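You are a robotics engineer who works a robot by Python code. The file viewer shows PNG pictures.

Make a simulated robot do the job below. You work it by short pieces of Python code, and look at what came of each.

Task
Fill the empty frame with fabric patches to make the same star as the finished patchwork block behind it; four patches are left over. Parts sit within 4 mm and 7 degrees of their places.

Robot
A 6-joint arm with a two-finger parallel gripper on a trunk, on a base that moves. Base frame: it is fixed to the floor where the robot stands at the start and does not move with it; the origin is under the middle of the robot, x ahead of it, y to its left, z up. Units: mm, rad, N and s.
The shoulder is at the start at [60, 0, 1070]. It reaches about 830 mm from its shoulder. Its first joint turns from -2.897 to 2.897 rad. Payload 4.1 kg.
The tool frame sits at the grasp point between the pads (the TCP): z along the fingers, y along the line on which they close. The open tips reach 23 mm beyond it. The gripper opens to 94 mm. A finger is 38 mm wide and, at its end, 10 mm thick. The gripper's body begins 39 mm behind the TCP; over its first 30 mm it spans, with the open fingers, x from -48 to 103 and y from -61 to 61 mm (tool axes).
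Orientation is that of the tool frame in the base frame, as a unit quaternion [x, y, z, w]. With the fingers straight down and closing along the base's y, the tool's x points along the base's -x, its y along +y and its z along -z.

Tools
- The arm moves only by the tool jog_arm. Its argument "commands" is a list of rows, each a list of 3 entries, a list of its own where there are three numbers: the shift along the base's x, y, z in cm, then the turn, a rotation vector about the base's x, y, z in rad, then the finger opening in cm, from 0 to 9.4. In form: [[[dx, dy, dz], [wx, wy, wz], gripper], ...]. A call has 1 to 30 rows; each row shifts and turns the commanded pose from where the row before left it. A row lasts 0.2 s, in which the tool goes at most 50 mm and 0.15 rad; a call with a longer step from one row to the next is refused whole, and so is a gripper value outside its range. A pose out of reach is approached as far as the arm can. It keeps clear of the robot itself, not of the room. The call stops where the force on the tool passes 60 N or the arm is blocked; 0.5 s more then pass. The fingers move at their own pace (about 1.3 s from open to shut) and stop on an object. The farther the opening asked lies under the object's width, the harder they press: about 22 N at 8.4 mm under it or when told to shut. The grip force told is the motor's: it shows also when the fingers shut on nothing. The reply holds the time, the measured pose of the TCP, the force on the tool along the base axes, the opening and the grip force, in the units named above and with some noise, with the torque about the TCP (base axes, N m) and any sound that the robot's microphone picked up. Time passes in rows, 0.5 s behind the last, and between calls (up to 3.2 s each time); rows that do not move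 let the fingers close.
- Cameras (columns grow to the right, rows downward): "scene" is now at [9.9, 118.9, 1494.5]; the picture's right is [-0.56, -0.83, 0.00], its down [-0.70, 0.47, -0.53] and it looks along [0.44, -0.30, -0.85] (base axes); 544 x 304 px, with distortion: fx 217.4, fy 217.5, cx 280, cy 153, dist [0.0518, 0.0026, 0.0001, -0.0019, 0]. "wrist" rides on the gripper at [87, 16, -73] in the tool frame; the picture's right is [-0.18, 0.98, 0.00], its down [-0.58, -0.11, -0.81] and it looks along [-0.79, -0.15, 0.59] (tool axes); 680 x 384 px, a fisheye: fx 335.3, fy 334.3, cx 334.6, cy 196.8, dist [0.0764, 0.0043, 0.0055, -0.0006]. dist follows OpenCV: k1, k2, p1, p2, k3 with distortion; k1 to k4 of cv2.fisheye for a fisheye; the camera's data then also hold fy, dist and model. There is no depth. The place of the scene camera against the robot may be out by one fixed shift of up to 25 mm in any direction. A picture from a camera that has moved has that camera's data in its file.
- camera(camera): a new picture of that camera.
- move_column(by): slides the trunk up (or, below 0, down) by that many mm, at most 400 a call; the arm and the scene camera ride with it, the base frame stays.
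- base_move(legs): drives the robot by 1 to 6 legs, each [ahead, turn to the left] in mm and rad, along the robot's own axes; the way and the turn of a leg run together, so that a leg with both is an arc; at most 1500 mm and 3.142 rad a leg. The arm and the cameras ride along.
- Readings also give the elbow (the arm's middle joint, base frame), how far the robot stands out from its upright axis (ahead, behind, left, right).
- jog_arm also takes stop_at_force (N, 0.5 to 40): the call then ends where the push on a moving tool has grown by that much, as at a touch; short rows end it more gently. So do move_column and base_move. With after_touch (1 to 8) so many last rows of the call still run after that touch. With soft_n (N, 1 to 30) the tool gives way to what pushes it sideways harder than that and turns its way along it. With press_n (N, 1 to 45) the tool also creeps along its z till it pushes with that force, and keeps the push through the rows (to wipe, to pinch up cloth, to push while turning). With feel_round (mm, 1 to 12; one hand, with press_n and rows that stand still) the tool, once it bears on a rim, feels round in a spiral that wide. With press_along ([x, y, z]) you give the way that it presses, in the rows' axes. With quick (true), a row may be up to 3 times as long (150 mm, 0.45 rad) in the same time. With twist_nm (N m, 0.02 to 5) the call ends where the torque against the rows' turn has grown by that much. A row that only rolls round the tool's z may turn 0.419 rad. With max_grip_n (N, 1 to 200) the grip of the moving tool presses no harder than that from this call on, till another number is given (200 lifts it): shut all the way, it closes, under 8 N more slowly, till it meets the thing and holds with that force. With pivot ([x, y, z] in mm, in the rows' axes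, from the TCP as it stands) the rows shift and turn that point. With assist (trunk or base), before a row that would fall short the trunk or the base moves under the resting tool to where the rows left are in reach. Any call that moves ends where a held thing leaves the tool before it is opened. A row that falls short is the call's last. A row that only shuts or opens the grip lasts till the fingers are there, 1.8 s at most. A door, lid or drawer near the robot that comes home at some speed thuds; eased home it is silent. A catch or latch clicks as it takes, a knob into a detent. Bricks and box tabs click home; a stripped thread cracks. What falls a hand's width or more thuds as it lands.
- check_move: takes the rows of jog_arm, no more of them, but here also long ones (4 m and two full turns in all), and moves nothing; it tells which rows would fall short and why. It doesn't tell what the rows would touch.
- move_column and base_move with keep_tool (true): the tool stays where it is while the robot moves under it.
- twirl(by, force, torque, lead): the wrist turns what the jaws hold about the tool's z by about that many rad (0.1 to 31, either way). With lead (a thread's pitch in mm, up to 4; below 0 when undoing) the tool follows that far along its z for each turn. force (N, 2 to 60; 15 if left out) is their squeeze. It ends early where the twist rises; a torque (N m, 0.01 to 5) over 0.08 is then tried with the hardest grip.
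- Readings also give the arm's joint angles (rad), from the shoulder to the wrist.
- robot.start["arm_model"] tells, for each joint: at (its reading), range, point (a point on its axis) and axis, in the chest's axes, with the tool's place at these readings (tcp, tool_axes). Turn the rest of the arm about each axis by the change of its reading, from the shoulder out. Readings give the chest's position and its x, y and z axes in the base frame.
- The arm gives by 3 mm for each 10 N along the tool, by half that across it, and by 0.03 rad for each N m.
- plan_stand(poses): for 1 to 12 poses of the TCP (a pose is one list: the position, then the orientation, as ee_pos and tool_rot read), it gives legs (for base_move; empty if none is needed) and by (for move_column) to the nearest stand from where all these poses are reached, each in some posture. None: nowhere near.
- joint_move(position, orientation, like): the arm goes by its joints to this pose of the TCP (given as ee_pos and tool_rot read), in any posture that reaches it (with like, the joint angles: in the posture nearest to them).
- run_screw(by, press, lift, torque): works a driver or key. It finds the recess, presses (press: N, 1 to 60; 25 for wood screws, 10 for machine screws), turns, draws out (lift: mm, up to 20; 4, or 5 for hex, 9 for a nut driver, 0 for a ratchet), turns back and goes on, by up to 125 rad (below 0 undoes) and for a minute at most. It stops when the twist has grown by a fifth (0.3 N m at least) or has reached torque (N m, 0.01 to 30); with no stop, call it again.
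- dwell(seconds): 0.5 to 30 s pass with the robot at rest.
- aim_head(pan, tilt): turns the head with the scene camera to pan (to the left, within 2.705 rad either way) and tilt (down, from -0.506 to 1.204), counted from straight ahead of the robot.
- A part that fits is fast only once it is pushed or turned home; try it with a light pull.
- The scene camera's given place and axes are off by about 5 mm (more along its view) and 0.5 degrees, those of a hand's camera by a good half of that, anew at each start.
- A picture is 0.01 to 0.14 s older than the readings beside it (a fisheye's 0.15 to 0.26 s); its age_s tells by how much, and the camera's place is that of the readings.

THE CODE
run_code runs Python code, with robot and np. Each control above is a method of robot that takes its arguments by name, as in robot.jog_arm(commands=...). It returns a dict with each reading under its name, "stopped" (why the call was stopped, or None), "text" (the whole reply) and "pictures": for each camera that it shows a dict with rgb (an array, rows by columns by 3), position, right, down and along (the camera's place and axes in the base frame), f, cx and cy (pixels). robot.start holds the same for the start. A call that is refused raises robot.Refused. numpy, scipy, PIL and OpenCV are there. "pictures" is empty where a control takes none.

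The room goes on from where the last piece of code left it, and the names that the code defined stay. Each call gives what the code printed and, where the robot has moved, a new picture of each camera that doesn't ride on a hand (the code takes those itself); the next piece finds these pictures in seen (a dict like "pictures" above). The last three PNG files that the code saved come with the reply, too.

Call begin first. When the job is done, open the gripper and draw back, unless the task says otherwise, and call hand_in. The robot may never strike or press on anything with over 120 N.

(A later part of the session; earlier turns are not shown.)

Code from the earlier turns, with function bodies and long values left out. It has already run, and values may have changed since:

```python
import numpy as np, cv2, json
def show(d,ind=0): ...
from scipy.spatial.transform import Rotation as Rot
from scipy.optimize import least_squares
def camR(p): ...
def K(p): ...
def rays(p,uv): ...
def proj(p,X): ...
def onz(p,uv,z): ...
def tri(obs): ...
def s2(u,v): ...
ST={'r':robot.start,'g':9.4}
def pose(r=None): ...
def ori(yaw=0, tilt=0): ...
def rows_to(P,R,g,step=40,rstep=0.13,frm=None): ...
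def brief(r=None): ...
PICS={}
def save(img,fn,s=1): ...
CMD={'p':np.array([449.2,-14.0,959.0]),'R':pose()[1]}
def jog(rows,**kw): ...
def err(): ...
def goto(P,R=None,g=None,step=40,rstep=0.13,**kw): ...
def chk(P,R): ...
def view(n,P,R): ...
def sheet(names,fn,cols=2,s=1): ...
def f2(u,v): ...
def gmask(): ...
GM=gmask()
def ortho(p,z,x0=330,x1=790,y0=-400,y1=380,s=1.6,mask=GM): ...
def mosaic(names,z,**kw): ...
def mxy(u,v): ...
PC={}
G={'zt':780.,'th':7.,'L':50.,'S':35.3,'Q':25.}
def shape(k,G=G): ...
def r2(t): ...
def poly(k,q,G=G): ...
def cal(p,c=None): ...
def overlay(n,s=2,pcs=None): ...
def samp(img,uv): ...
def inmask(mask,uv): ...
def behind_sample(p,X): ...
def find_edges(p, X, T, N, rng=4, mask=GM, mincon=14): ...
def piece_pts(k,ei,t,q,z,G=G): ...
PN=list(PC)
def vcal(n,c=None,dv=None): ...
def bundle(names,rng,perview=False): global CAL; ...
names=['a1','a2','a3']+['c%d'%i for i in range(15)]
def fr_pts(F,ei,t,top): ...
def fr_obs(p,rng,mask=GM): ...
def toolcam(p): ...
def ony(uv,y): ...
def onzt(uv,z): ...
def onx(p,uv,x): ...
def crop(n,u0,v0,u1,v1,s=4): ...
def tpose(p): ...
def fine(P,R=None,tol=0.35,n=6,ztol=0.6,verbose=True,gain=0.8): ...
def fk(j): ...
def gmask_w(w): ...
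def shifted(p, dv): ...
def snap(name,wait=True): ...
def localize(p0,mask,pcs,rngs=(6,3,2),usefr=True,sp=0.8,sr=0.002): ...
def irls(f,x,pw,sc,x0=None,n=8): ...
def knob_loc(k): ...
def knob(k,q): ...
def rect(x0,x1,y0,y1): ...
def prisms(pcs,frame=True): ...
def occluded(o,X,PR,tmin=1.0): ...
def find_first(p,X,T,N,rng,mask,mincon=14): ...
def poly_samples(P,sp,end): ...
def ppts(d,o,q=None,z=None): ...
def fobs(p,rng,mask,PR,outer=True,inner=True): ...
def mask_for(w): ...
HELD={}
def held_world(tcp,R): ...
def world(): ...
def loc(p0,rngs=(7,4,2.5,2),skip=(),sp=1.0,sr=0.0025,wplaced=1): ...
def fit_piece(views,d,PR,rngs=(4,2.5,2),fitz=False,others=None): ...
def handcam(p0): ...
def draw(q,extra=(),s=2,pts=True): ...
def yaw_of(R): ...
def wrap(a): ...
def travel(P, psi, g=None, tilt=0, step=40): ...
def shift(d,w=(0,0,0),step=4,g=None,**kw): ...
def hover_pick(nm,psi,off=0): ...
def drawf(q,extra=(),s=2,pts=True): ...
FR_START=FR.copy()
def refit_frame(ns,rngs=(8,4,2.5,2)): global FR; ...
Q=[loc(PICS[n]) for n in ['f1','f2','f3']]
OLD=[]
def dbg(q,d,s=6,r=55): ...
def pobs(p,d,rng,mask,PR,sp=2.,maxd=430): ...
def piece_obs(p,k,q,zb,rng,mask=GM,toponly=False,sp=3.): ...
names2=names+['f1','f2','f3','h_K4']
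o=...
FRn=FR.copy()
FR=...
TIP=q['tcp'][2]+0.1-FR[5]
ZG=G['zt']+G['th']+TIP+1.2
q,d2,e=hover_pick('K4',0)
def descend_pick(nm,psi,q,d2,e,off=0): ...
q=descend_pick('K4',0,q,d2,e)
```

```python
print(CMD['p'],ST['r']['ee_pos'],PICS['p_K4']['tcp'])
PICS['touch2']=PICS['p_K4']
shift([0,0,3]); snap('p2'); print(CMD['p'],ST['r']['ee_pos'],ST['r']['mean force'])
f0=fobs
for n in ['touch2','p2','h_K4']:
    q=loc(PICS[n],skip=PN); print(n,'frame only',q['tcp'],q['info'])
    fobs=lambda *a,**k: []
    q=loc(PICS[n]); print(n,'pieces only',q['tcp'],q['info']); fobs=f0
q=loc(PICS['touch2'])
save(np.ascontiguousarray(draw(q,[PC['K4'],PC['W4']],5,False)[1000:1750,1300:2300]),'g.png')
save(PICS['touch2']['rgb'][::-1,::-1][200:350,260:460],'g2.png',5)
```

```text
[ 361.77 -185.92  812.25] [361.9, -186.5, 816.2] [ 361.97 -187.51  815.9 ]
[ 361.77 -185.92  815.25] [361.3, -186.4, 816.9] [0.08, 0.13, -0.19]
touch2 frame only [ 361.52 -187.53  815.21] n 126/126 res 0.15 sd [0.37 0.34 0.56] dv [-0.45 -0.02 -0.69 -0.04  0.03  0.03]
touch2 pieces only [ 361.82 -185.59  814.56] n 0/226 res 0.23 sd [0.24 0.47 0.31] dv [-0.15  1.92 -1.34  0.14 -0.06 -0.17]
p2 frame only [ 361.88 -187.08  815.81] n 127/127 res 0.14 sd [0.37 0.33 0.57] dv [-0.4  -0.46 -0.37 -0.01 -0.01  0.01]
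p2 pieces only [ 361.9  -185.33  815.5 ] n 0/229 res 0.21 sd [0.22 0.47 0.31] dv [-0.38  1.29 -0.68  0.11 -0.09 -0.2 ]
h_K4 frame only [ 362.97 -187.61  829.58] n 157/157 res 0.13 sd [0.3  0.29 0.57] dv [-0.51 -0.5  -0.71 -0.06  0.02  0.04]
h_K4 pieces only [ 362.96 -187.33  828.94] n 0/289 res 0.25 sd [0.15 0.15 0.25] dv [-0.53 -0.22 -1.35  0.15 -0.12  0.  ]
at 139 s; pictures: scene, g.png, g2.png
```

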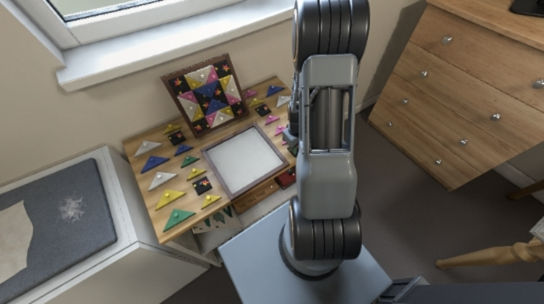

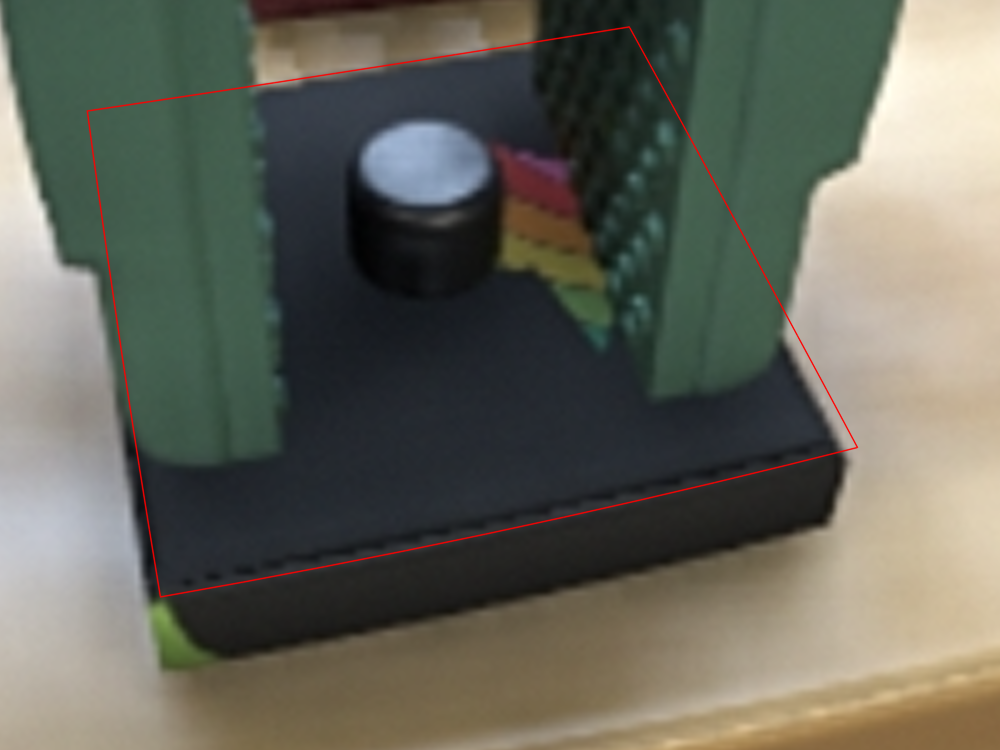

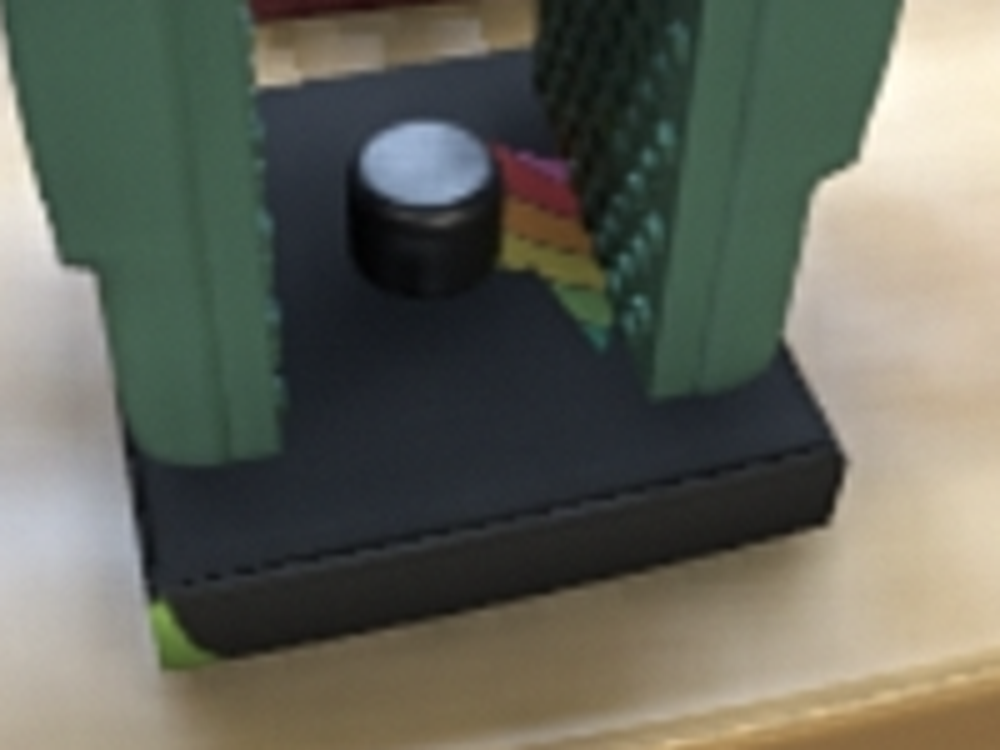

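```python
def close(f=12):
    r=jog([[[0,0,0],[0,0,0],0.0]],max_grip_n=f); r=jog([[[0,0,0],[0,0,0],0.0]]*2); brief(r); return r
close()
p=snap('k1'); hc=handcam(p)
def inhand(p,h,fitz=False,rngs=(7,4,2.5,2)):
    hc=handcam(p); h2,n,res,sd=fit_piece([hc],h,[],rngs=rngs,fitz=fitz)
    print('  in hand',h2['q'][:2],np.degrees(h2['q'][2]).round(2),'z',round(h2['z'],2),'knob',knob(h2['k'],h2['q']),n,round(res,2),sd[:2],np.degrees(sd[2]).round(2),sd[3].round(2))
    hc['M']=h2['M'][0] if n else []; return h2,hc
h=dict(PC['K4'],q=np.array([0.5,0,np.radians(3.7)]),z=G['zt']-815.6,state='held')
h1,hc=inhand(p,h); inhand(p,h,True); a=draw(hc,[h1],4,True)[650:1500,900:1900]
shift([0,0,12]); shift([0,0,35],step=12); p=snap('k2'); print(ST['r']['mean force'],ST['r']['width'])
h2,hc=inhand(p,h1); inhand(p,h1,True); b=draw(hc,[h2],4,True)[650:1500,900:1900]
save(np.hstack([a,b]),'g.png',0.75)
```

```text
t 140.8 pos [361.2, -186.5, 816.9] q [0.0, 1.0, -0.001, 0.001] F [0.8, -0.3, 0.4] w 11.2 gf 10.5 j [0.552, 0.63, 0.0, 2.189, -0.005, 0.321, -0.548]
  in hand [0.46 0.53] 3.93 z -36.5 knob [0.46 0.53] 66 0.14 [0.08 0.07] 0.25 0.0
  in hand [0.2  0.53] 3.83 z -36.05 knob [0.2  0.53] 66 0.11 [0.22 0.07] 0.26 0.36
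[-0.06, -0.47, -0.1] 11.2
  in hand [0.51 0.53] 3.95 z -36.5 knob [0.51 0.53] 66 0.13 [0.08 0.07] 0.25 0.0
  in hand [0.31 0.54] 3.87 z -36.16 knob [0.31 0.54] 66 0.11 [0.22 0.07] 0.26 0.36
at 144 s; pictures: scene, g.png
```

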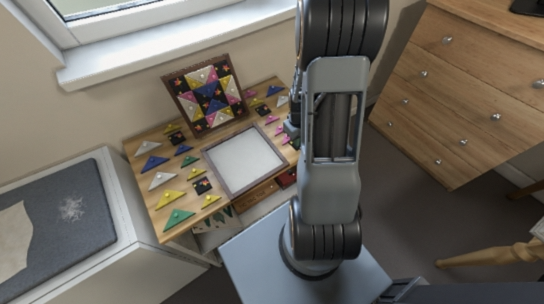

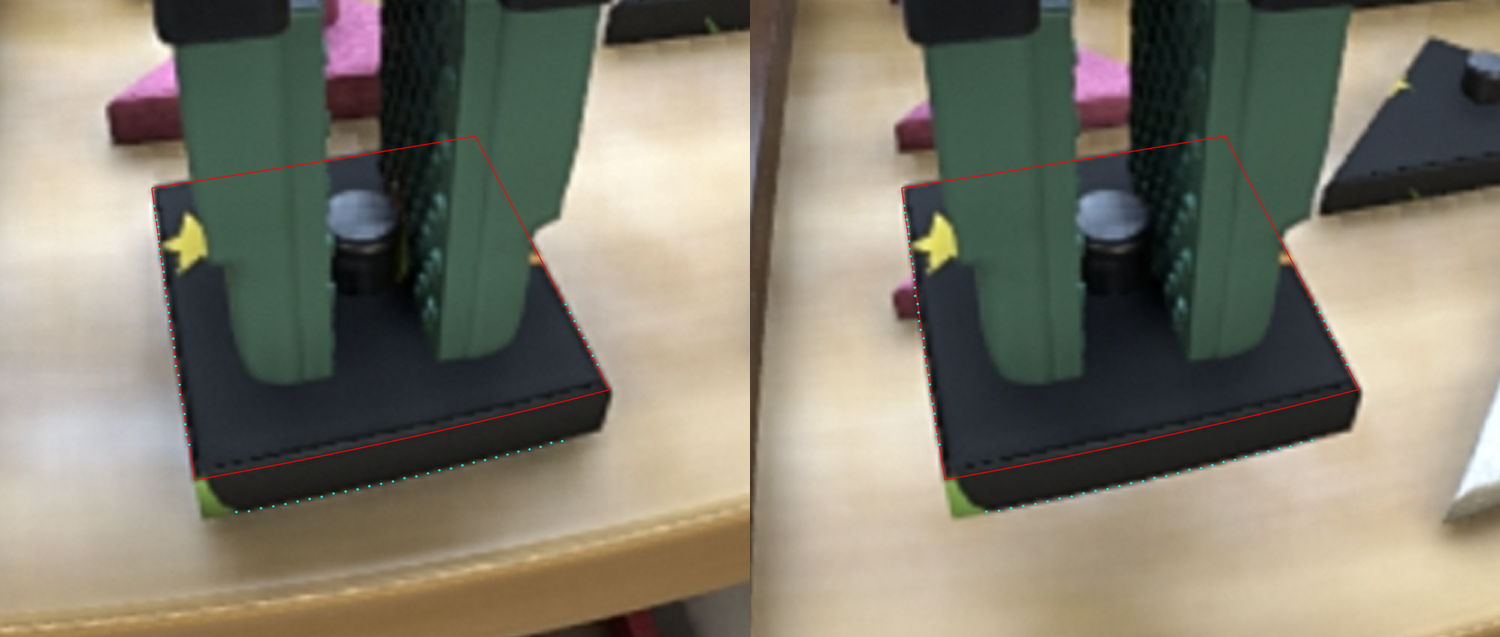

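```python
U=52.0
def slot_poly_pose(kind,ang,ref):
    # ref: centre of a square, or the right-angle corner of the triangle's cell
    a=np.radians(ang); u=np.array([np.cos(a),np.sin(a)])
    if kind=='Q': return np.r_[ref,a]
    H=U if kind=='L' else U/2**.5
    inc=np.array(ref,float)-u*H*(2-2**.5)      # incentre of the cell
    return np.r_[inc-u*knob_loc(kind)[0],a]
SL={'sqFR':('Q',0,(1.5*U,-1.5*U)),'sqFL':('Q',90,(1.5*U,1.5*U)),'sqNL':('Q',180,(-1.5*U,1.5*U)),'sqNR':('Q',-90,(-1.5*U,-1.5*U)),
'wF':('L',180,(U,0)),'wN':('L',0,(-U,0)),'wL':('L',-90,(0,U)),'wR':('L',90,(0,-U)),
'yF':('S',135,(U,U)),'pF':('S',-135,(U,-U)),'pL':('S',-45,(U,U)),'yL':('S',-135,(-U,U)),'yR':('S',45,(U,-U)),'pR':('S',135,(-U,-U)),'pN':('S',45,(-U,U)),'yN':('S',-45,(-U,-U)),
'bF':('L',180,(0,0)),'bN':('L',0,(0,0)),'dL':('L',-90,(0,0)),'dR':('L',90,(0,0))}
SQ={n:slot_poly_pose(*v) for n,v in SL.items()}
def f2w(q): return np.r_[r2(FR[2])@q[:2]+FR[:2],q[2]+FR[2]]
def w2f(q): return np.r_[r2(-FR[2])@(q[:2]-FR[:2]),q[2]-FR[2]]
def wrapr(a): return (a+np.pi)%(2*np.pi)-np.pi
def force(): return np.array(ST['r'].get('mean force',ST['r']['contact_force']))
def look(tag='v',rngs=(6,4,2.5,2),rehand=True,verbose=False):
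    p=snap(tag); q=loc(p,rngs=rngs); hw=held_world(q['tcp'],q['tR'])[0]
    return q,hw
def servo(tq,zb,tol=0.35,ztol=0.6,atol=0.35,n=7,fmax=2.5,gain=0.9):
    # tq: wanted pose of the held patch in the frame's axes
    for i in range(n):
        q,hw=look(); F=force(); e=np.r_[tq[:2]-w2f(hw['q'])[:2],zb-hw['z']]; ea=wrapr(tq[2]-w2f(hw['q'])[2])
        tilt=np.degrees((ori(yaw_of(q['tR']))*q['tR'].inv()).as_rotvec())
        print('  e',e,'a %.2f'%np.degrees(ea),'tilt',tilt[:2],'F',F,q['info'].split(' dv')[0])
        if np.linalg.norm(F)>fmax: print('  FORCE'); return q,hw,False
        if np.abs(e[:2]).max()<tol and abs(e[2])<ztol and abs(np.degrees(ea))<atol: return q,hw,True
        if i==n-1: break
        w=np.radians(np.where(np.abs(tilt)>0.3,tilt*0.7,0)); w[2]=ea*gain if abs(np.degrees(ea))>atol*0.6 else 0
        shift(np.r_[r2(FR[2])@e[:2],e[2]]*gain,w,step=2)
    return q,hw,False
def over(tq,psi_hint,zb):
    h=HELD['h']; tw=f2w(tq); psi=np.degrees(tw[2]-h['q'][2]); psi=psi_hint+wrap(psi-psi_hint)
    c=tw[:2]-r2(np.radians(psi))@h['q'][:2]
    travel([c[0],c[1],865],psi); travel([c[0],c[1],zb-h['z']],psi,step=8); return psi
h2['z']=-36.2; h2,_=inhand(PICS['k2'],h2); HELD['h']=h2; HELD['n']='K4'; PC['K4']['state']='held'
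tq=SQ['sqNR']+[-0.2,-0.2,0]; off=np.array([2.5,2.5,0])
over(tq+off,-90,806)
q,hw,ok=servo(tq+off,804,tol=0.9,ztol=1.2); h3,hc=inhand(PICS['v'],HELD['h'],rngs=(3,2))
save(drawf(q,[hw]),'g.png')
```

```text
in hand [0.33 0.54] 3.88 z -36.2 knob [0.33 0.54] 66 0.11 [0.08 0.07] 0.24 0.0
  e [-0.54 -2.04 -1.77] a -0.44 tilt [0.01 0.17] F [ 0.12 -0.08 -0.3 ] n 122/688 res 0.23 sd [0.14 0.25 0.25]
  e [-0.59  0.16  0.07] a 0.08 tilt [-0.02  0.15] F [-0.32 -0.15 -0.11] n 123/681 res 0.26 sd [0.13 0.24 0.22]
  in hand [0.29 0.52] 3.93 z -36.2 knob [0.29 0.52] 65 0.13 [0.08 0.08] 0.25 0.0
at 149 s; pictures: scene, g.png
```

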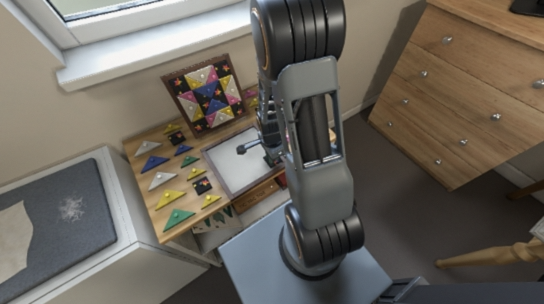

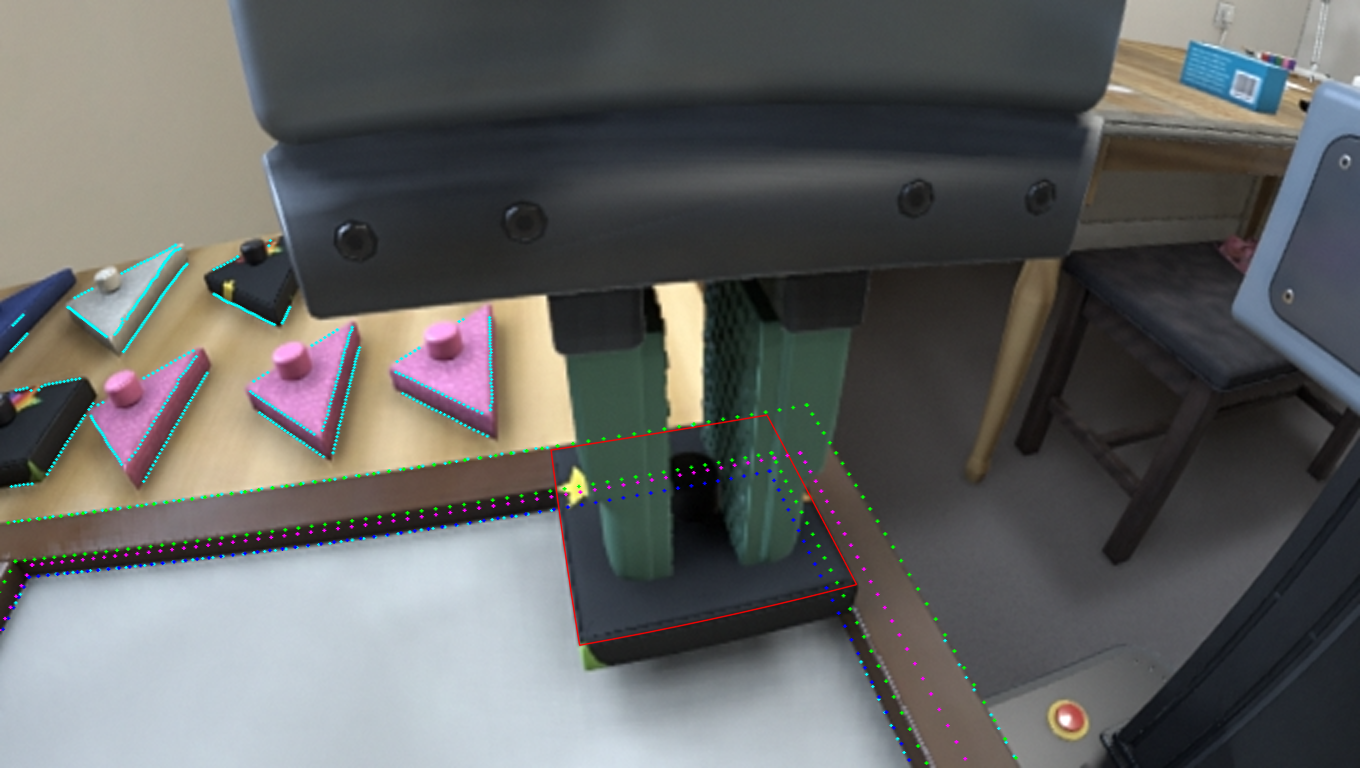

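```python
WL={'loose':0.45}
def loc(p0,rngs=(7,4,2.5,2),skip=(),sp=0.7,sr=0.002,wplaced=1,wloose=None):
    wloose=WL['loose'] if wloose is None else wloose
    mask=mask_for(p0['width']); p=cal(p0); p['fl']=p0['rgb'].astype(np.float32); dv=np.zeros(6)
    for rng in rngs:
        q=shifted(p,dv); PR=prisms(world()+held_world(p0['tcp']+dv[:3],p0['tR']))
        L=[l+(np.full(len(l[0]),1.3),) for l in fobs(q,rng,mask,PR)]; nf=sum(len(l[0]) for l in L); npl=0
        for nm,d in PC.items():
            if d['state']=='held' or nm in skip or (d['state']=='placed' and (rng>4 or not wplaced)): continue
            o=pobs(q,d,rng,mask,PR)
            if o:
                L.append((ppts(d,o),o['m'],o['n'],np.full(len(o['t']),wloose if d['state']=='loose' else 0.8*wplaced))); npl+=len(o['t'])*(d['state']=='placed')
        X,M,N,W=[np.concatenate([l[i] for l in L]) for i in range(4)]
        W=W*np.minimum(1,170/np.linalg.norm(X-q['position'],axis=1))
        f=lambda v:((proj(shifted(p,v),X)-M)*N).sum(1)
        pw=np.array([1/sp]*3+[1/sr]*3); r0=f(dv); J=np.array([(f(dv+1e-4*e)-r0)/1e-4 for e in np.eye(6)]).T
        for it in range(8):
            r_=f(dv); w=W**2/(1+(r_/(rng/5))**2); H=(J.T*w)@J+np.diag(pw**2); dv=dv-np.linalg.solve(H,(J.T*w)@r_+pw**2*dv)
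    q=shifted(p,dv); q['tcp']=p0['tcp']+dv[:3]; q['tR']=Rot.from_rotvec(dv[3:])*p0['tR']; q['mask']=mask; r_=np.abs(f(dv))
    q['nf']=nf; q['rf']=np.median(r_[:nf]) if nf else 9
    q['info']='n %d/%d/%d res %.2f/%.2f sd %s dv %s'%(nf,npl,len(X),q['rf'],np.median(r_),np.sqrt(np.diag(np.linalg.inv(H)))[:3],np.r_[dv[:3],np.degrees(dv[3:])]); q['M']=M
    p0['loc']=q; return q
shift([0,0,-9],step=3)
q,hw,ok=servo(tq+off,795,tol=0.9,ztol=0.8)
for i in range(9):
    shift([0,0,-0.8]); q,hw=look(); print('zb',hw['z'].round(2),'tcp',q['tcp'],'cmd',CMD['p'][2].round(1),force())
    if force()[2]>1.2: break
h3,hc=inhand(PICS['v'],HELD['h'],rngs=(3,2)); save(drawf(q,[hw]),'g.png')
```

```text
e [0.1  1.35 0.02] a 0.08 tilt [-0.07  0.02] F [ 0.02  0.07 -0.24] n 120/0/649 res 0.25/0.31 sd [0.16 0.31 0.27]
  e [ 0.4  -0.01  0.19] a 0.11 tilt [-0.1   0.03] F [ 0.15  0.53 -0.27] n 122/0/646 res 0.19/0.35 sd [0.16 0.32 0.27]
zb 793.7 tcp [362.49 -80.29 829.9 ] cmd 830.8 [0.23 0.12 0.03]
zb 792.1 tcp [362.4  -80.34 828.3 ] cmd 830.0 [ 0.   -0.47 -0.25]
zb 791.79 tcp [362.91 -79.7  827.99] cmd 829.2 [-0.25  0.04 -0.47]
zb 790.88 tcp [363.58 -80.06 827.08] cmd 828.4 [-0.02  0.65  0.72]
zb 790.89 tcp [363.58 -80.06 827.09] cmd 827.6 [-0.33  0.17  0.72]
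zb 790.91 tcp [363.89 -79.55 827.11] cmd 826.8 [-0.78 -0.93  3.21]
  in hand [0.34 0.54] 3.87 z -36.2 knob [0.34 0.54] 59 0.13 [0.08 0.08] 0.26 0.0
at 157 s; pictures: scene, g.png
```

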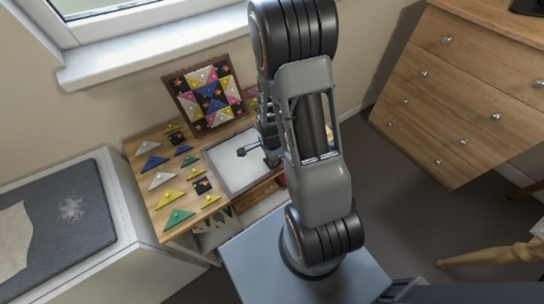

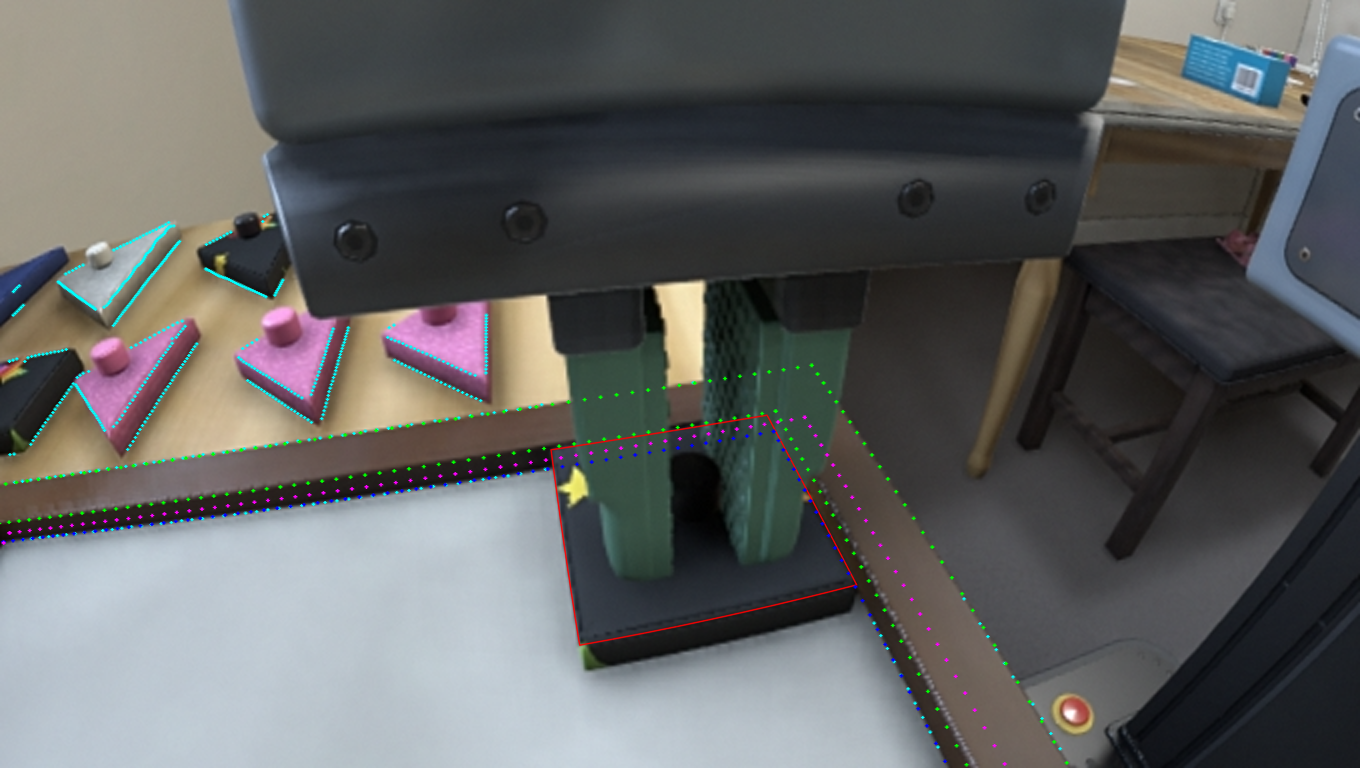

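```python
shift([0,0,2.4])
q,hw,ok=servo(tq,FR[5]+0.8,n=9); print(ok)
def release(hw,z=None,state='placed',w=1.9):
    r=jog([[[0,0,0],[0,0,0],w]]); r=jog([[[0,0,0],[0,0,0],w]])
    nm=HELD['n']; PC[nm].update(q=hw['q'].copy(),z=FR[5] if z is None else z,state=state); HELD.clear()
    q=loc(snap('rel'),rngs=(4,2.5,2),skip=[nm]); d=PC[nm]
    d2,n,res,sd=fit_piece([q],d,prisms([e for e in world() if e is not d]),rngs=(3,2)); print('  after release moved',d2['q'][:2]-d['q'][:2],np.degrees(d2['q'][2]-d['q'][2]).round(2),n,round(res,2),'w',ST['r']['width'])
    shift([0,0,14],step=5); 
    p=CMD['p'].copy(); p[2]=865; goto(p,step=15)
    return q
if ok:
    release(hw); q=loc(snap('up'),skip=['K4']); print(q['info'])
    d=PC['K4']; d2,n,res,sd=fit_piece([q],d,prisms([e for e in world() if e is not d]),rngs=(3,2)); print(w2f(d2['q'])-tq,w2f(d['q'])-tq,n,res)
    save(draw(q,[d2],pts=False),'g.png')
```

```text
e [-3.52 -3.1  -0.34] a 0.02 tilt [-0.02  0.1 ] F [-0.39  0.03 -0.52] n 121/0/636 res 0.21/0.37 sd [0.16 0.32 0.26]
  e [-0.15 -0.06 -0.13] a 0.03 tilt [-0.11  0.11] F [0.36 0.27 0.24] n 124/0/642 res 0.19/0.35 sd [0.15 0.32 0.27]
True
  after release moved [-0.44 -0.81] 0.36 56 0.11 w 19.1
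n 135/0/697 res 0.12/0.25 sd [0.2  0.27 0.26] dv [ 0.66  0.71  0.47  0.05 -0.1   0.04]
[-0.15 -0.48  0.  ] [ 0.15  0.06 -0.  ] 85 0.09885857273582423
at 164 s; pictures: scene, g.png
```

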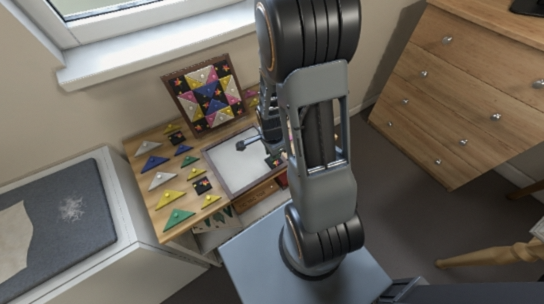

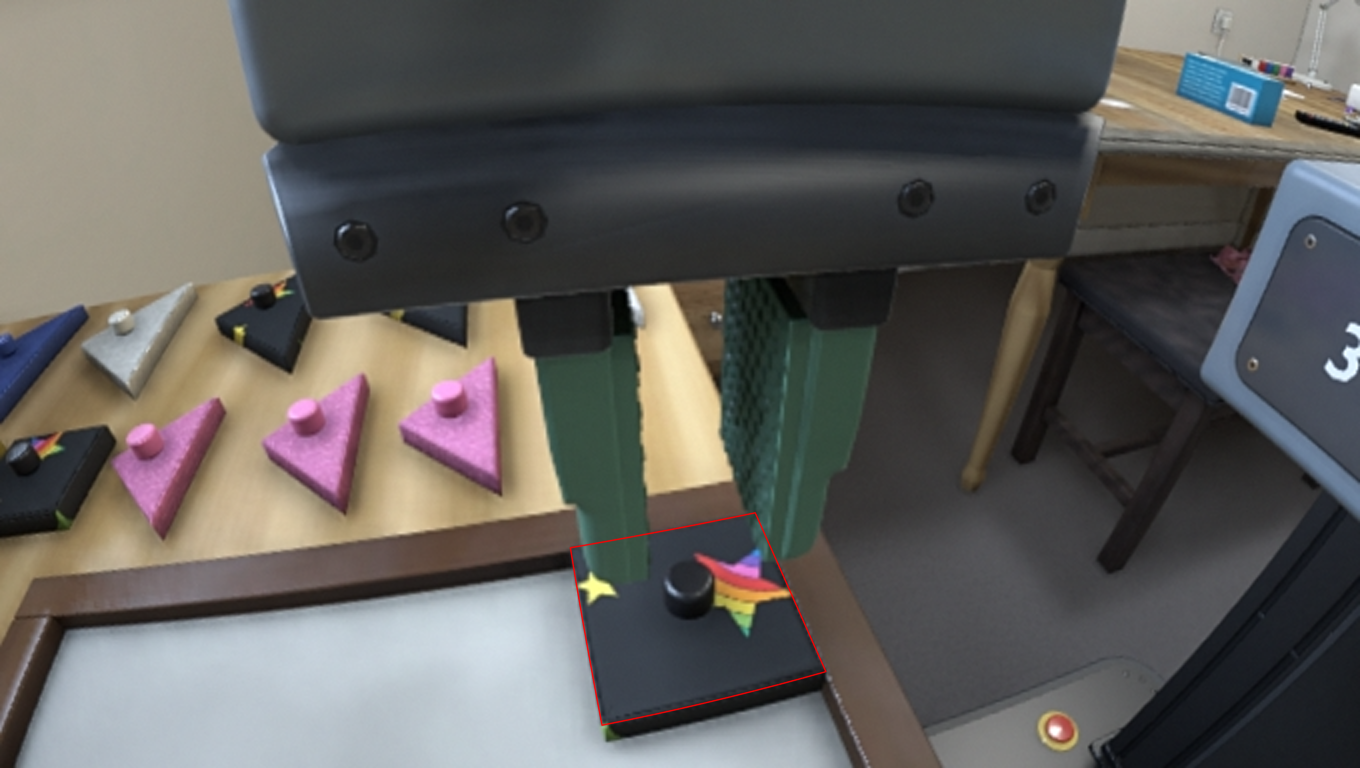

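```python
ZG=815.6
def pick(nm,psi,side=0):
    d=PC[nm]; k=knob(d['k'],d['q']); Rz=r2(np.radians(psi))
    travel([k[0],k[1]+side*4,865],psi,g=2.6); travel([k[0],k[1]+side,828],psi,step=10)
    q=loc(snap('h_'+nm),wloose=1)
    d2,n,res,sd=fit_piece([q],d,prisms([e for e in world() if e is not d])); print(nm,'seen off by',d2['q'][:2]-d['q'][:2],np.degrees(d2['q'][2]-d['q'][2]).round(1),n,round(res,2),q['info'])
    if n<25 or res>0.5 or np.abs(d2['q'][:2]-d['q'][:2]).max()>3:
        save(drawf(q,world()),'g.png'); raise RuntimeError('patch not as expected')
    k=knob(d2['k'],d2['q'])+[0,side]; e=np.r_[k,ZG+2]-q['tcp']; w=(ori(psi)*q['tR'].inv()).as_rotvec()*0.7; w[2]=0
    shift(e,w,step=3.5)
    for i in range(5):
        q=loc(snap('p_'+nm),rngs=(4,2.5,2),wloose=1); e=np.r_[k,ZG]-q['tcp']; el=Rz.T@e[:2]; F=force()
        print('  pick err',el,e[2].round(2),'F',F)
        if F[2]>1.2: shift([0,0,1.2]); continue
        if abs(el[0])<2 and abs(el[1])<1.3 and -0.9<e[2]<0.7: break
        shift(e*0.9)
    close()
    if not 9.5<ST['r']['width']<13: raise RuntimeError('bad grip')
    q=loc(snap('k_'+nm),rngs=(4,2.5,2),skip=[nm],wloose=1); hz=d['z']-q['tcp'][2]
    a=d2['q'][2]-np.radians(yaw_of(q['tR'])); kx=(Rz.T@(knob(d2['k'],d2['q'])-q['tcp'][:2]))[0]
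    h=dict(d,q=np.r_[np.array([kx,0.5])-r2(a)@knob_loc(d['k']),a],z=hz,state='held')
    d['state']='held'; HELD['n']=nm; HELD['h']=h
    h,hc=inhand(PICS['k_'+nm],h); HELD['h']=h
    shift([0,0,9],step=3); p=CMD['p'].copy(); p[2]=862; p[1]+=side*3; goto(p,step=12)
    h2,hc=inhand(snap('l_'+nm),h,rngs=(4,2.5,2)); HELD['h']=h2; HELD['hc']=hc
    if np.abs(h2['q'][:2]-h['q'][:2]).max()>1: print('  in-hand pose changed')
    return hc
def crop_hand(q,extra):
    return draw(q,extra,3,False)[420:1150,520:1540]
def measure(nm,views):
    d=PC[nm]; d2,n,res,sd=fit_piece(views,d,prisms([e for e in world() if e is not d]),rngs=(3,2)); return d2,n,res,sd
def place(slot,psi_hint,off,adj=(0,0,0),tol=0.35):
    nm=HELD['n']; tq=SQ[slot]+np.array(adj,float); off=np.r_[off,0.]
    psi=over(tq+off,psi_hint,807)
    q,hw,ok=servo(tq+off,805,tol=0.9,ztol=1.3,atol=0.5)
    if not ok or q['nf']<30 or q['rf']>0.6: save(drawf(q,world()+[hw]),'g.png'); raise RuntimeError('hover check')
    h3,hc=inhand(PICS['v'],HELD['h'],rngs=(3,2))
    shift([0,0,796-hw['z']],step=2)
    q,hw,ok=servo(tq+off*0.8,FR[5]+1.6,tol=1.0,ztol=1.0)
    if not ok: save(drawf(q,world()+[hw]),'g.png'); raise RuntimeError('low check')
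    q,hw,ok=servo(tq,FR[5]+0.8,n=9,tol=tol)
    if not ok: save(drawf(q,world()+[hw]),'g.png'); raise RuntimeError('final check')
    return finish(slot,hw)
def finish(slot,hw):
    nm=HELD['n']; release(hw); PC[nm]['slot']=slot
    q=loc(snap('up_'+nm),skip=[nm]); d2,n,res,sd=measure(nm,[q])
    a=w2f(hw['q'])-SQ[slot]; b=w2f(d2['q'])-SQ[slot]
    print(nm,'->',slot,'as held',a[:2],np.degrees(wrapr(a[2])).round(2),'as seen',b[:2],np.degrees(wrapr(b[2])).round(2),n,round(res,2),sd[:2])
    if n>25 and res<0.35: PC[nm]['q']=(hw['q']+d2['q'])/2
    return q
pick('K2',-90); q1=place('sqNL',90,(2.5,-2.5),(-0.15,0.15,0)); save(draw(q1,[PC['K2']],pts=False),'g1.png')
```

```text
K2 seen off by [ 0.04 -0.06] 0.2 58 0.1 n 75/0/458 res 0.17/0.21 sd [0.07 0.08 0.06] dv [-0.34  1.59 -1.21 -0.03 -0.11  0.04]
  pick err [1.2  0.38] -2.29 F [-0.43 -0.1  -0.11]
  pick err [ 0.72 -0.47] -0.22 F [ 0.07 -0.31  0.11]
t 171.3 pos [421.7, 168.9, 815.9] q [0.707, 0.707, 0.001, -0.003] F [-0.7, -0.1, 0.3] w 11.3 gf 10.6 j [-0.431, 0.698, 0.0, 2.021, 0.012, 0.422, 1.991]
  in hand [1.  0.5] 89.85 z -36.59 knob [1.  0.5] 65 0.13 [0.08 0.08] 0.26 0.0
  in hand [1.01 0.53] 89.92 z -36.59 knob [1.01 0.53] 64 0.14 [0.08 0.08] 0.26 0.0
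  e [-2.17 -0.37 -1.43] a -0.20 tilt [0.4  0.15] F [ 0.35  0.08 -0.39] n 133/0/473 res 0.29/0.24 sd [0.16 0.29 0.25]
  e [ 0.13  0.64 -0.22] a -0.15 tilt [0.45 0.1 ] F [0.38 0.18 0.1 ] n 132/0/464 res 0.29/0.26 sd [0.16 0.3  0.26]
  in hand [0.99 1.4 ] 89.96 z -36.59 knob [0.99 1.4 ] 65 0.15 [0.08 0.09] 0.3 0.0
  e [-0.82  1.09 -3.96] a -0.23 tilt [0.45 0.01] F [-0.05  0.32 -0.32] n 124/0/429 res 0.32/0.30 sd [0.15 0.3  0.26]
  e [-0.15 -0.77 -0.97] a -0.25 tilt [-0.29 -0.01] F [-0.35 -0.12 -0.13] n 124/0/467 res 0.35/0.29 sd [0.14 0.3  0.25]
  e [-2.14  1.23 -1.76] a -0.24 tilt [-0.29 -0.01] F [-0.26  0.05 -0.45] n 124/0/467 res 0.34/0.28 sd [0.14 0.3  0.25]
  e [-0.21  0.12 -0.06] a 0.28 tilt [-0.32 -0.02] F [-0.32  0.32 -0.21] n 118/0/449 res 0.34/0.27 sd [0.14 0.31 0.27]
  after release moved [-0.35  0.22] 0.24 53 0.14 w 19.3
K2 -> sqNL as held [0.06 0.03] -0.28 as seen [0.44 0.08] 0.14 71 0.13 [0.13 0.09]
at 191 s; pictures: scene, g1.png
```

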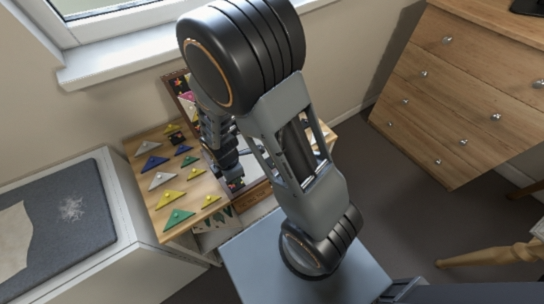

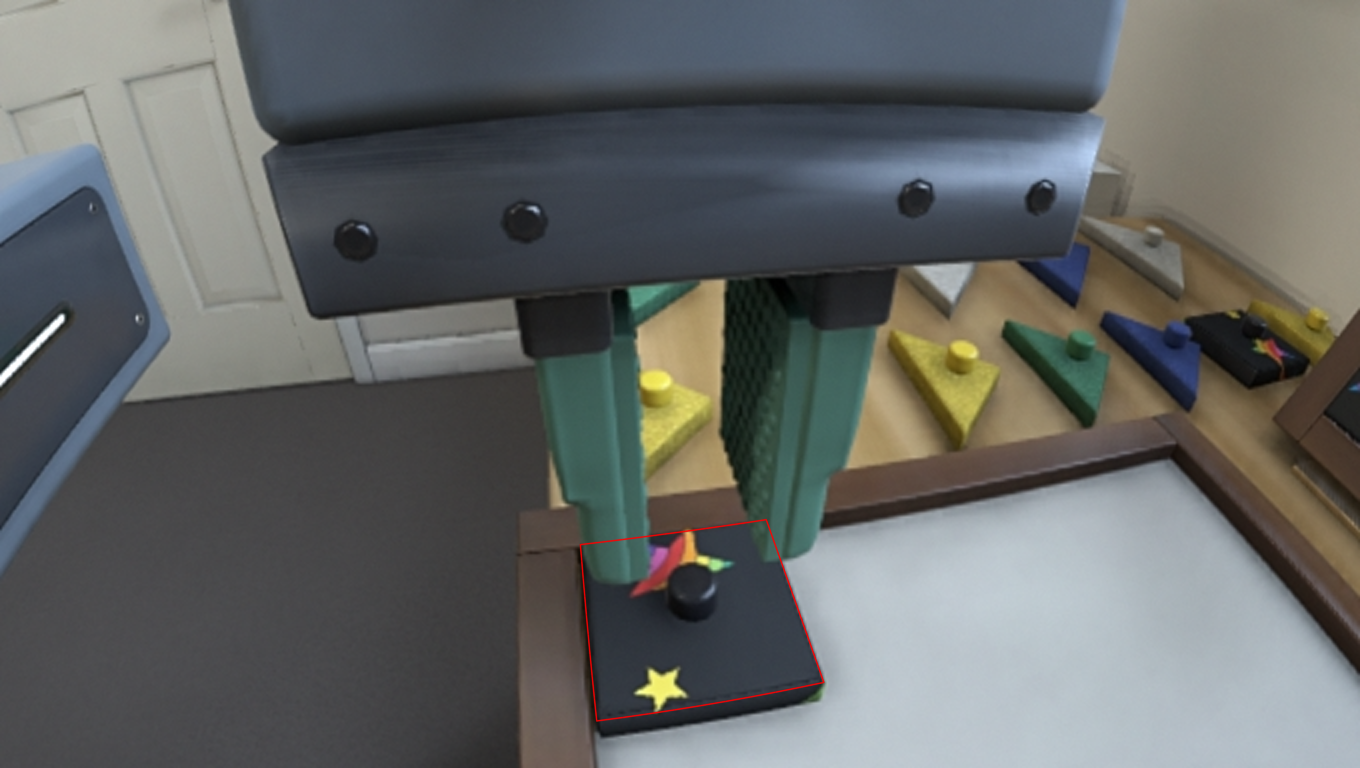

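```python
assert not HELD
travel([500,-187,865],0,g=2.6)
pick('K3',0); travel([540,-187,865],0); q1=place('sqFR',0,(-2.5,2.5),(0.15,-0.15,0)); save(draw(q1,[PC['K3']],pts=False),'g1.png')
```

```text
K3 seen off by [-0.01  0.1 ] 0.0 55 0.14 n 0/0/262 res 9.00/0.38 sd [0.14 0.13 0.21] dv [ 0.11 -0.66 -0.89  0.08 -0.03 -0.  ]
  pick err [1.48 0.49] -1.87 F [ 0.05 -0.28  0.16]
  pick err [-0.24 -0.07] -0.37 F [ 0.03 -0.15 -0.2 ]
t 201.3 pos [603.6, -186.5, 816.9] q [-0.004, 1.0, -0.003, -0.001] F [-0.1, 0.1, 1.1] w 11.5 gf 10.2 j [0.328, 1.094, 0.0, 1.171, -0.01, 0.878, -0.328]
  in hand [-0.11  0.57] 0.63 z -37.0 knob [-0.11  0.57] 64 0.14 [0.08 0.08] 0.27 0.0
  in hand [-0.09  0.53] 0.62 z -37.0 knob [-0.09  0.53] 63 0.14 [0.08 0.08] 0.28 0.0
  e [ 0.11 -2.33 -2.46] a -0.25 tilt [-0.13 -0.39] F [-0.03 -0.15 -0.12] n 139/0/695 res 0.16/0.26 sd [0.16 0.15 0.16]
  e [0.   1.43 0.29] a -0.23 tilt [ 0.11 -0.06] F [-0.01  0.42 -0.02] n 133/0/669 res 0.12/0.20 sd [0.16 0.15 0.17]
  e [-0.06 -0.33 -0.66] a -0.25 tilt [0.09 0.07] F [ 0.11  0.17 -0.13] n 134/0/680 res 0.12/0.21 sd [0.16 0.15 0.16]
  in hand [-0.12  0.52] 0.59 z -37.0 knob [-0.12  0.52] 60 0.14 [0.08 0.09] 0.3 0.0
  e [ 0.39 -0.96 -2.59] a -0.24 tilt [ 0.09 -0.01] F [ 0.01  0.32 -0.03] n 125/0/668 res 0.14/0.27 sd [0.17 0.15 0.18]
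  e [-0.55 -0.46 -0.29] a -0.22 tilt [ 0.12 -0.08] F [-0.27  0.17  0.03] n 123/0/664 res 0.14/0.27 sd [0.17 0.15 0.18]
  e [ 1.47 -2.47 -1.2 ] a -0.22 tilt [ 0.12 -0.07] F [-0.2  -0.04 -0.07] n 123/0/667 res 0.14/0.26 sd [0.17 0.15 0.18]
  e [ 0.1   0.31 -1.09] a 0.20 tilt [0.08 0.01] F [-0.4   1.37  0.07] n 124/0/648 res 0.14/0.26 sd [0.17 0.16 0.19]
  e [-0.02  0.38  0.19] a 0.25 tilt [ 0.09 -0.03] F [0.4  1.15 0.21] n 124/0/646 res 0.16/0.29 sd [0.18 0.16 0.19]
  e [-0.02  0.38  0.18] a 0.26 tilt [ 0.09 -0.03] F [ 0.34  0.84 -0.45] n 120/0/636 res 0.16/0.29 sd [0.18 0.16 0.2 ]
  e [-0.22 -0.54  0.06] a -0.24 tilt [ 0.11 -0.02] F [-0.52 -0.12  0.42] n 125/0/659 res 0.18/0.28 sd [0.18 0.16 0.19]
  e [0.13 0.06 0.18] a -0.23 tilt [ 0.12 -0.02] F [ 0.23  0.24 -0.12] n 124/0/654 res 0.17/0.26 sd [0.17 0.15 0.19]
  after release moved [0.16 0.  ] 0.1 54 0.13 w 19.2
K3 -> sqFR as held [ 0.02 -0.21] 0.23 as seen [ 0.13 -0.2 ] 0.42 88 0.2 [0.09 0.1 ]
at 222 s; pictures: scene, g1.png
```

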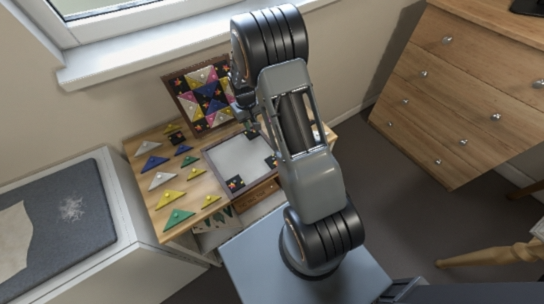

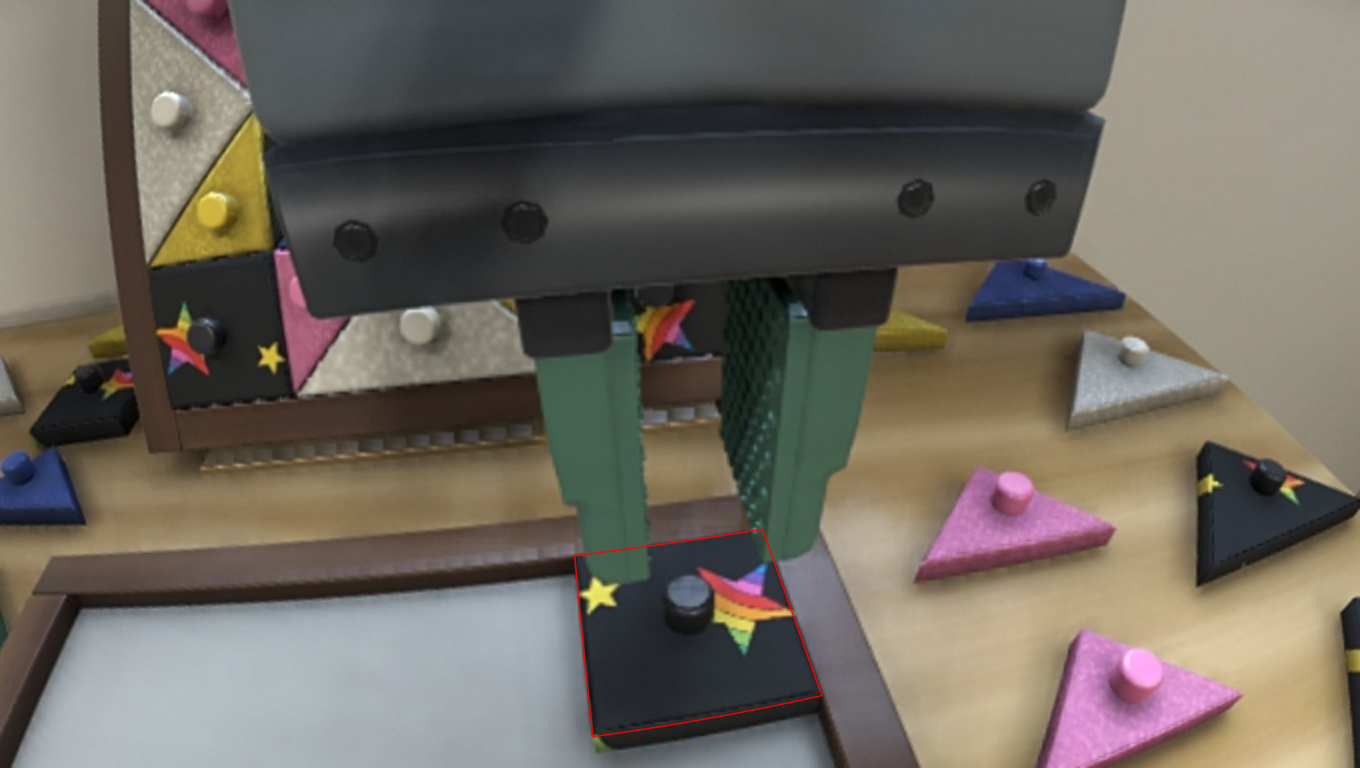

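```python
travel([520,175,865],0,g=2.6); q=loc(snap('e1'),wloose=1); print(q['info'])
im=cv2.resize(q['rgb'],None,fx=2,fy=2,interpolation=cv2.INTER_CUBIC)
def dots(im,q,X,col,s=2):
    for m in proj(q,X):
        if np.abs(m).max()<1500: cv2.circle(im,tuple((((m+.5)*s-.5)*16).astype(int).tolist()),20,col,-1,cv2.LINE_AA,4)
dots(im,q,np.linspace([621,111,783],[742,111,996],50),(0,255,0))
save(im[::-1,::-1],'g.png')
for n in ['K1','Y4','W3','B1','W1','B2','P1','Y1']:
    k=knob(PC[n]['k'],PC[n]['q']); out=[]
    for t in (0,-10,-20,-25,-30):
        psi=0 if abs(k[1])<200 else np.degrees(np.arctan2(k[1],k[0]-60))
        out.append((t,'every row' in chk([k[0],k[1],816],ori(psi,t))))
    print(n,k,out)
```

```text
n 138/46/727 res 0.11/0.18 sd [0.12 0.13 0.13] dv [ 0.53 -0.16  0.48 -0.03 -0.18  0.11]
K1 [664.96 168.67] [(0, True), (-10, True), (-20, True), (-25, True), (-30, True)]
Y4 [ 665.01 -184.81] [(0, True), (-10, True), (-20, True), (-25, True), (-30, True)]
W3 [ 607.72 -292.42] [(0, True), (-10, True), (-20, True), (-25, True), (-30, True)]
B1 [607.29 273.81] [(0, True), (-10, True), (-20, True), (-25, True), (-30, True)]
W1 [687.39 273.75] [(0, False), (-10, False), (-20, True), (-25, True), (-30, True)]
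B2 [ 687.58 -292.58] [(0, False), (-10, False), (-20, True), (-25, True), (-30, True)]
P1 [ 725.46 -187.54] [(0, False), (-10, False), (-20, True), (-25, True), (-30, True)]
Y1 [725.53 168.75] [(0, False), (-10, False), (-20, True), (-25, True), (-30, True)]
at 224 s; pictures: scene, g.png
```

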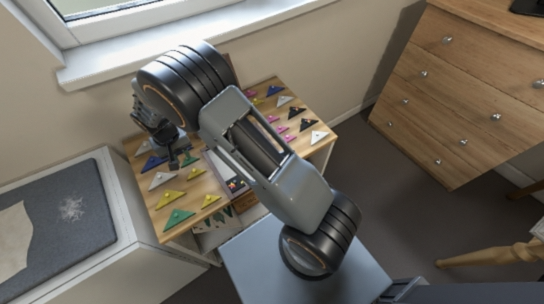

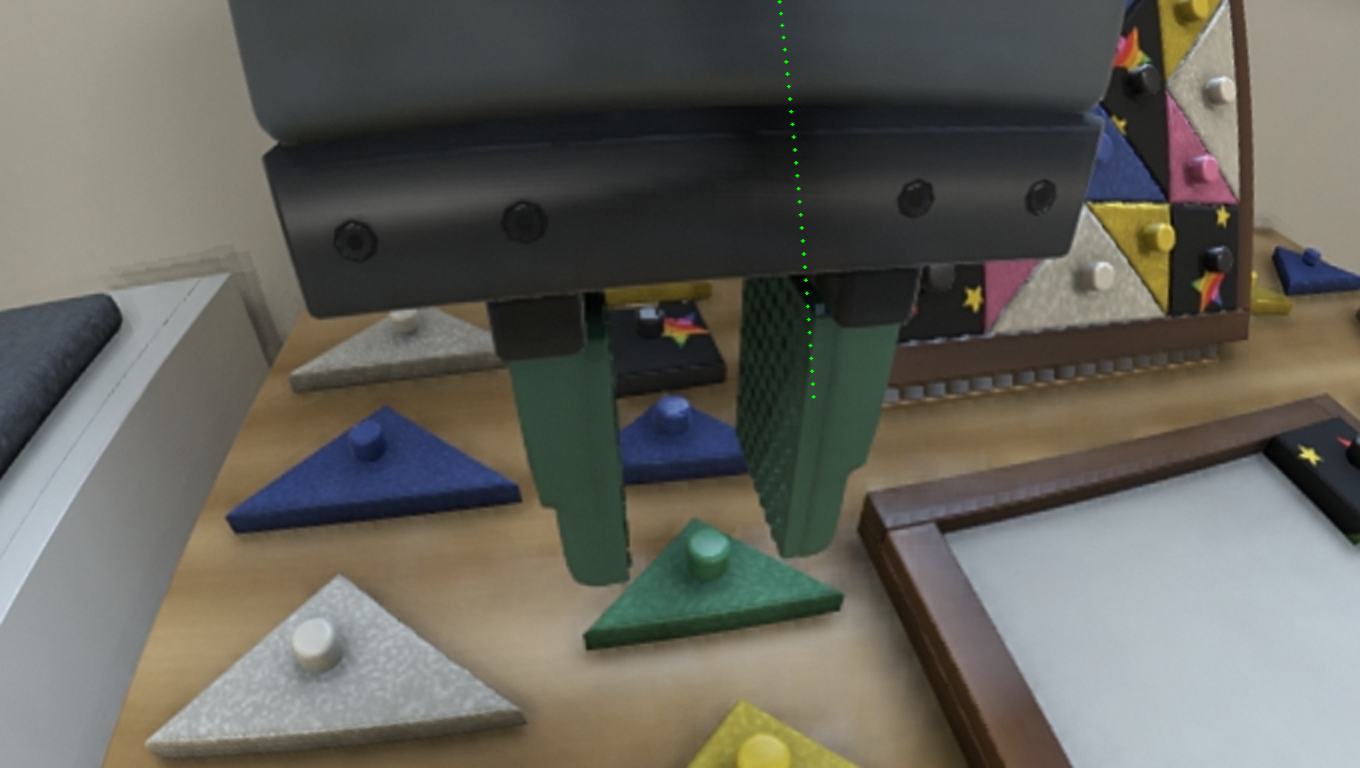

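```python
ims=[]
for n,qq in [('w1',cal(PICS['w1'])),('up_K3',PICS['up_K3']['loc']),('c12',vcal('c12')),('c10',vcal('c10'))]:
    im=cv2.resize(qq['rgb'],None,fx=2,fy=2,interpolation=cv2.INTER_CUBIC)
    for y in (111,-129.6): dots(im,qq,np.linspace([621,y,783],[742,y,996],40),(0,255,0))
    ims.append(im[::-1,::-1])
save(np.hstack([ims[0][:,880:],ims[1][:,:400],ims[2][:,:350],ims[3][:,:350]]),'g.png')
```

```text
at 224 s; pictures: g.png
```

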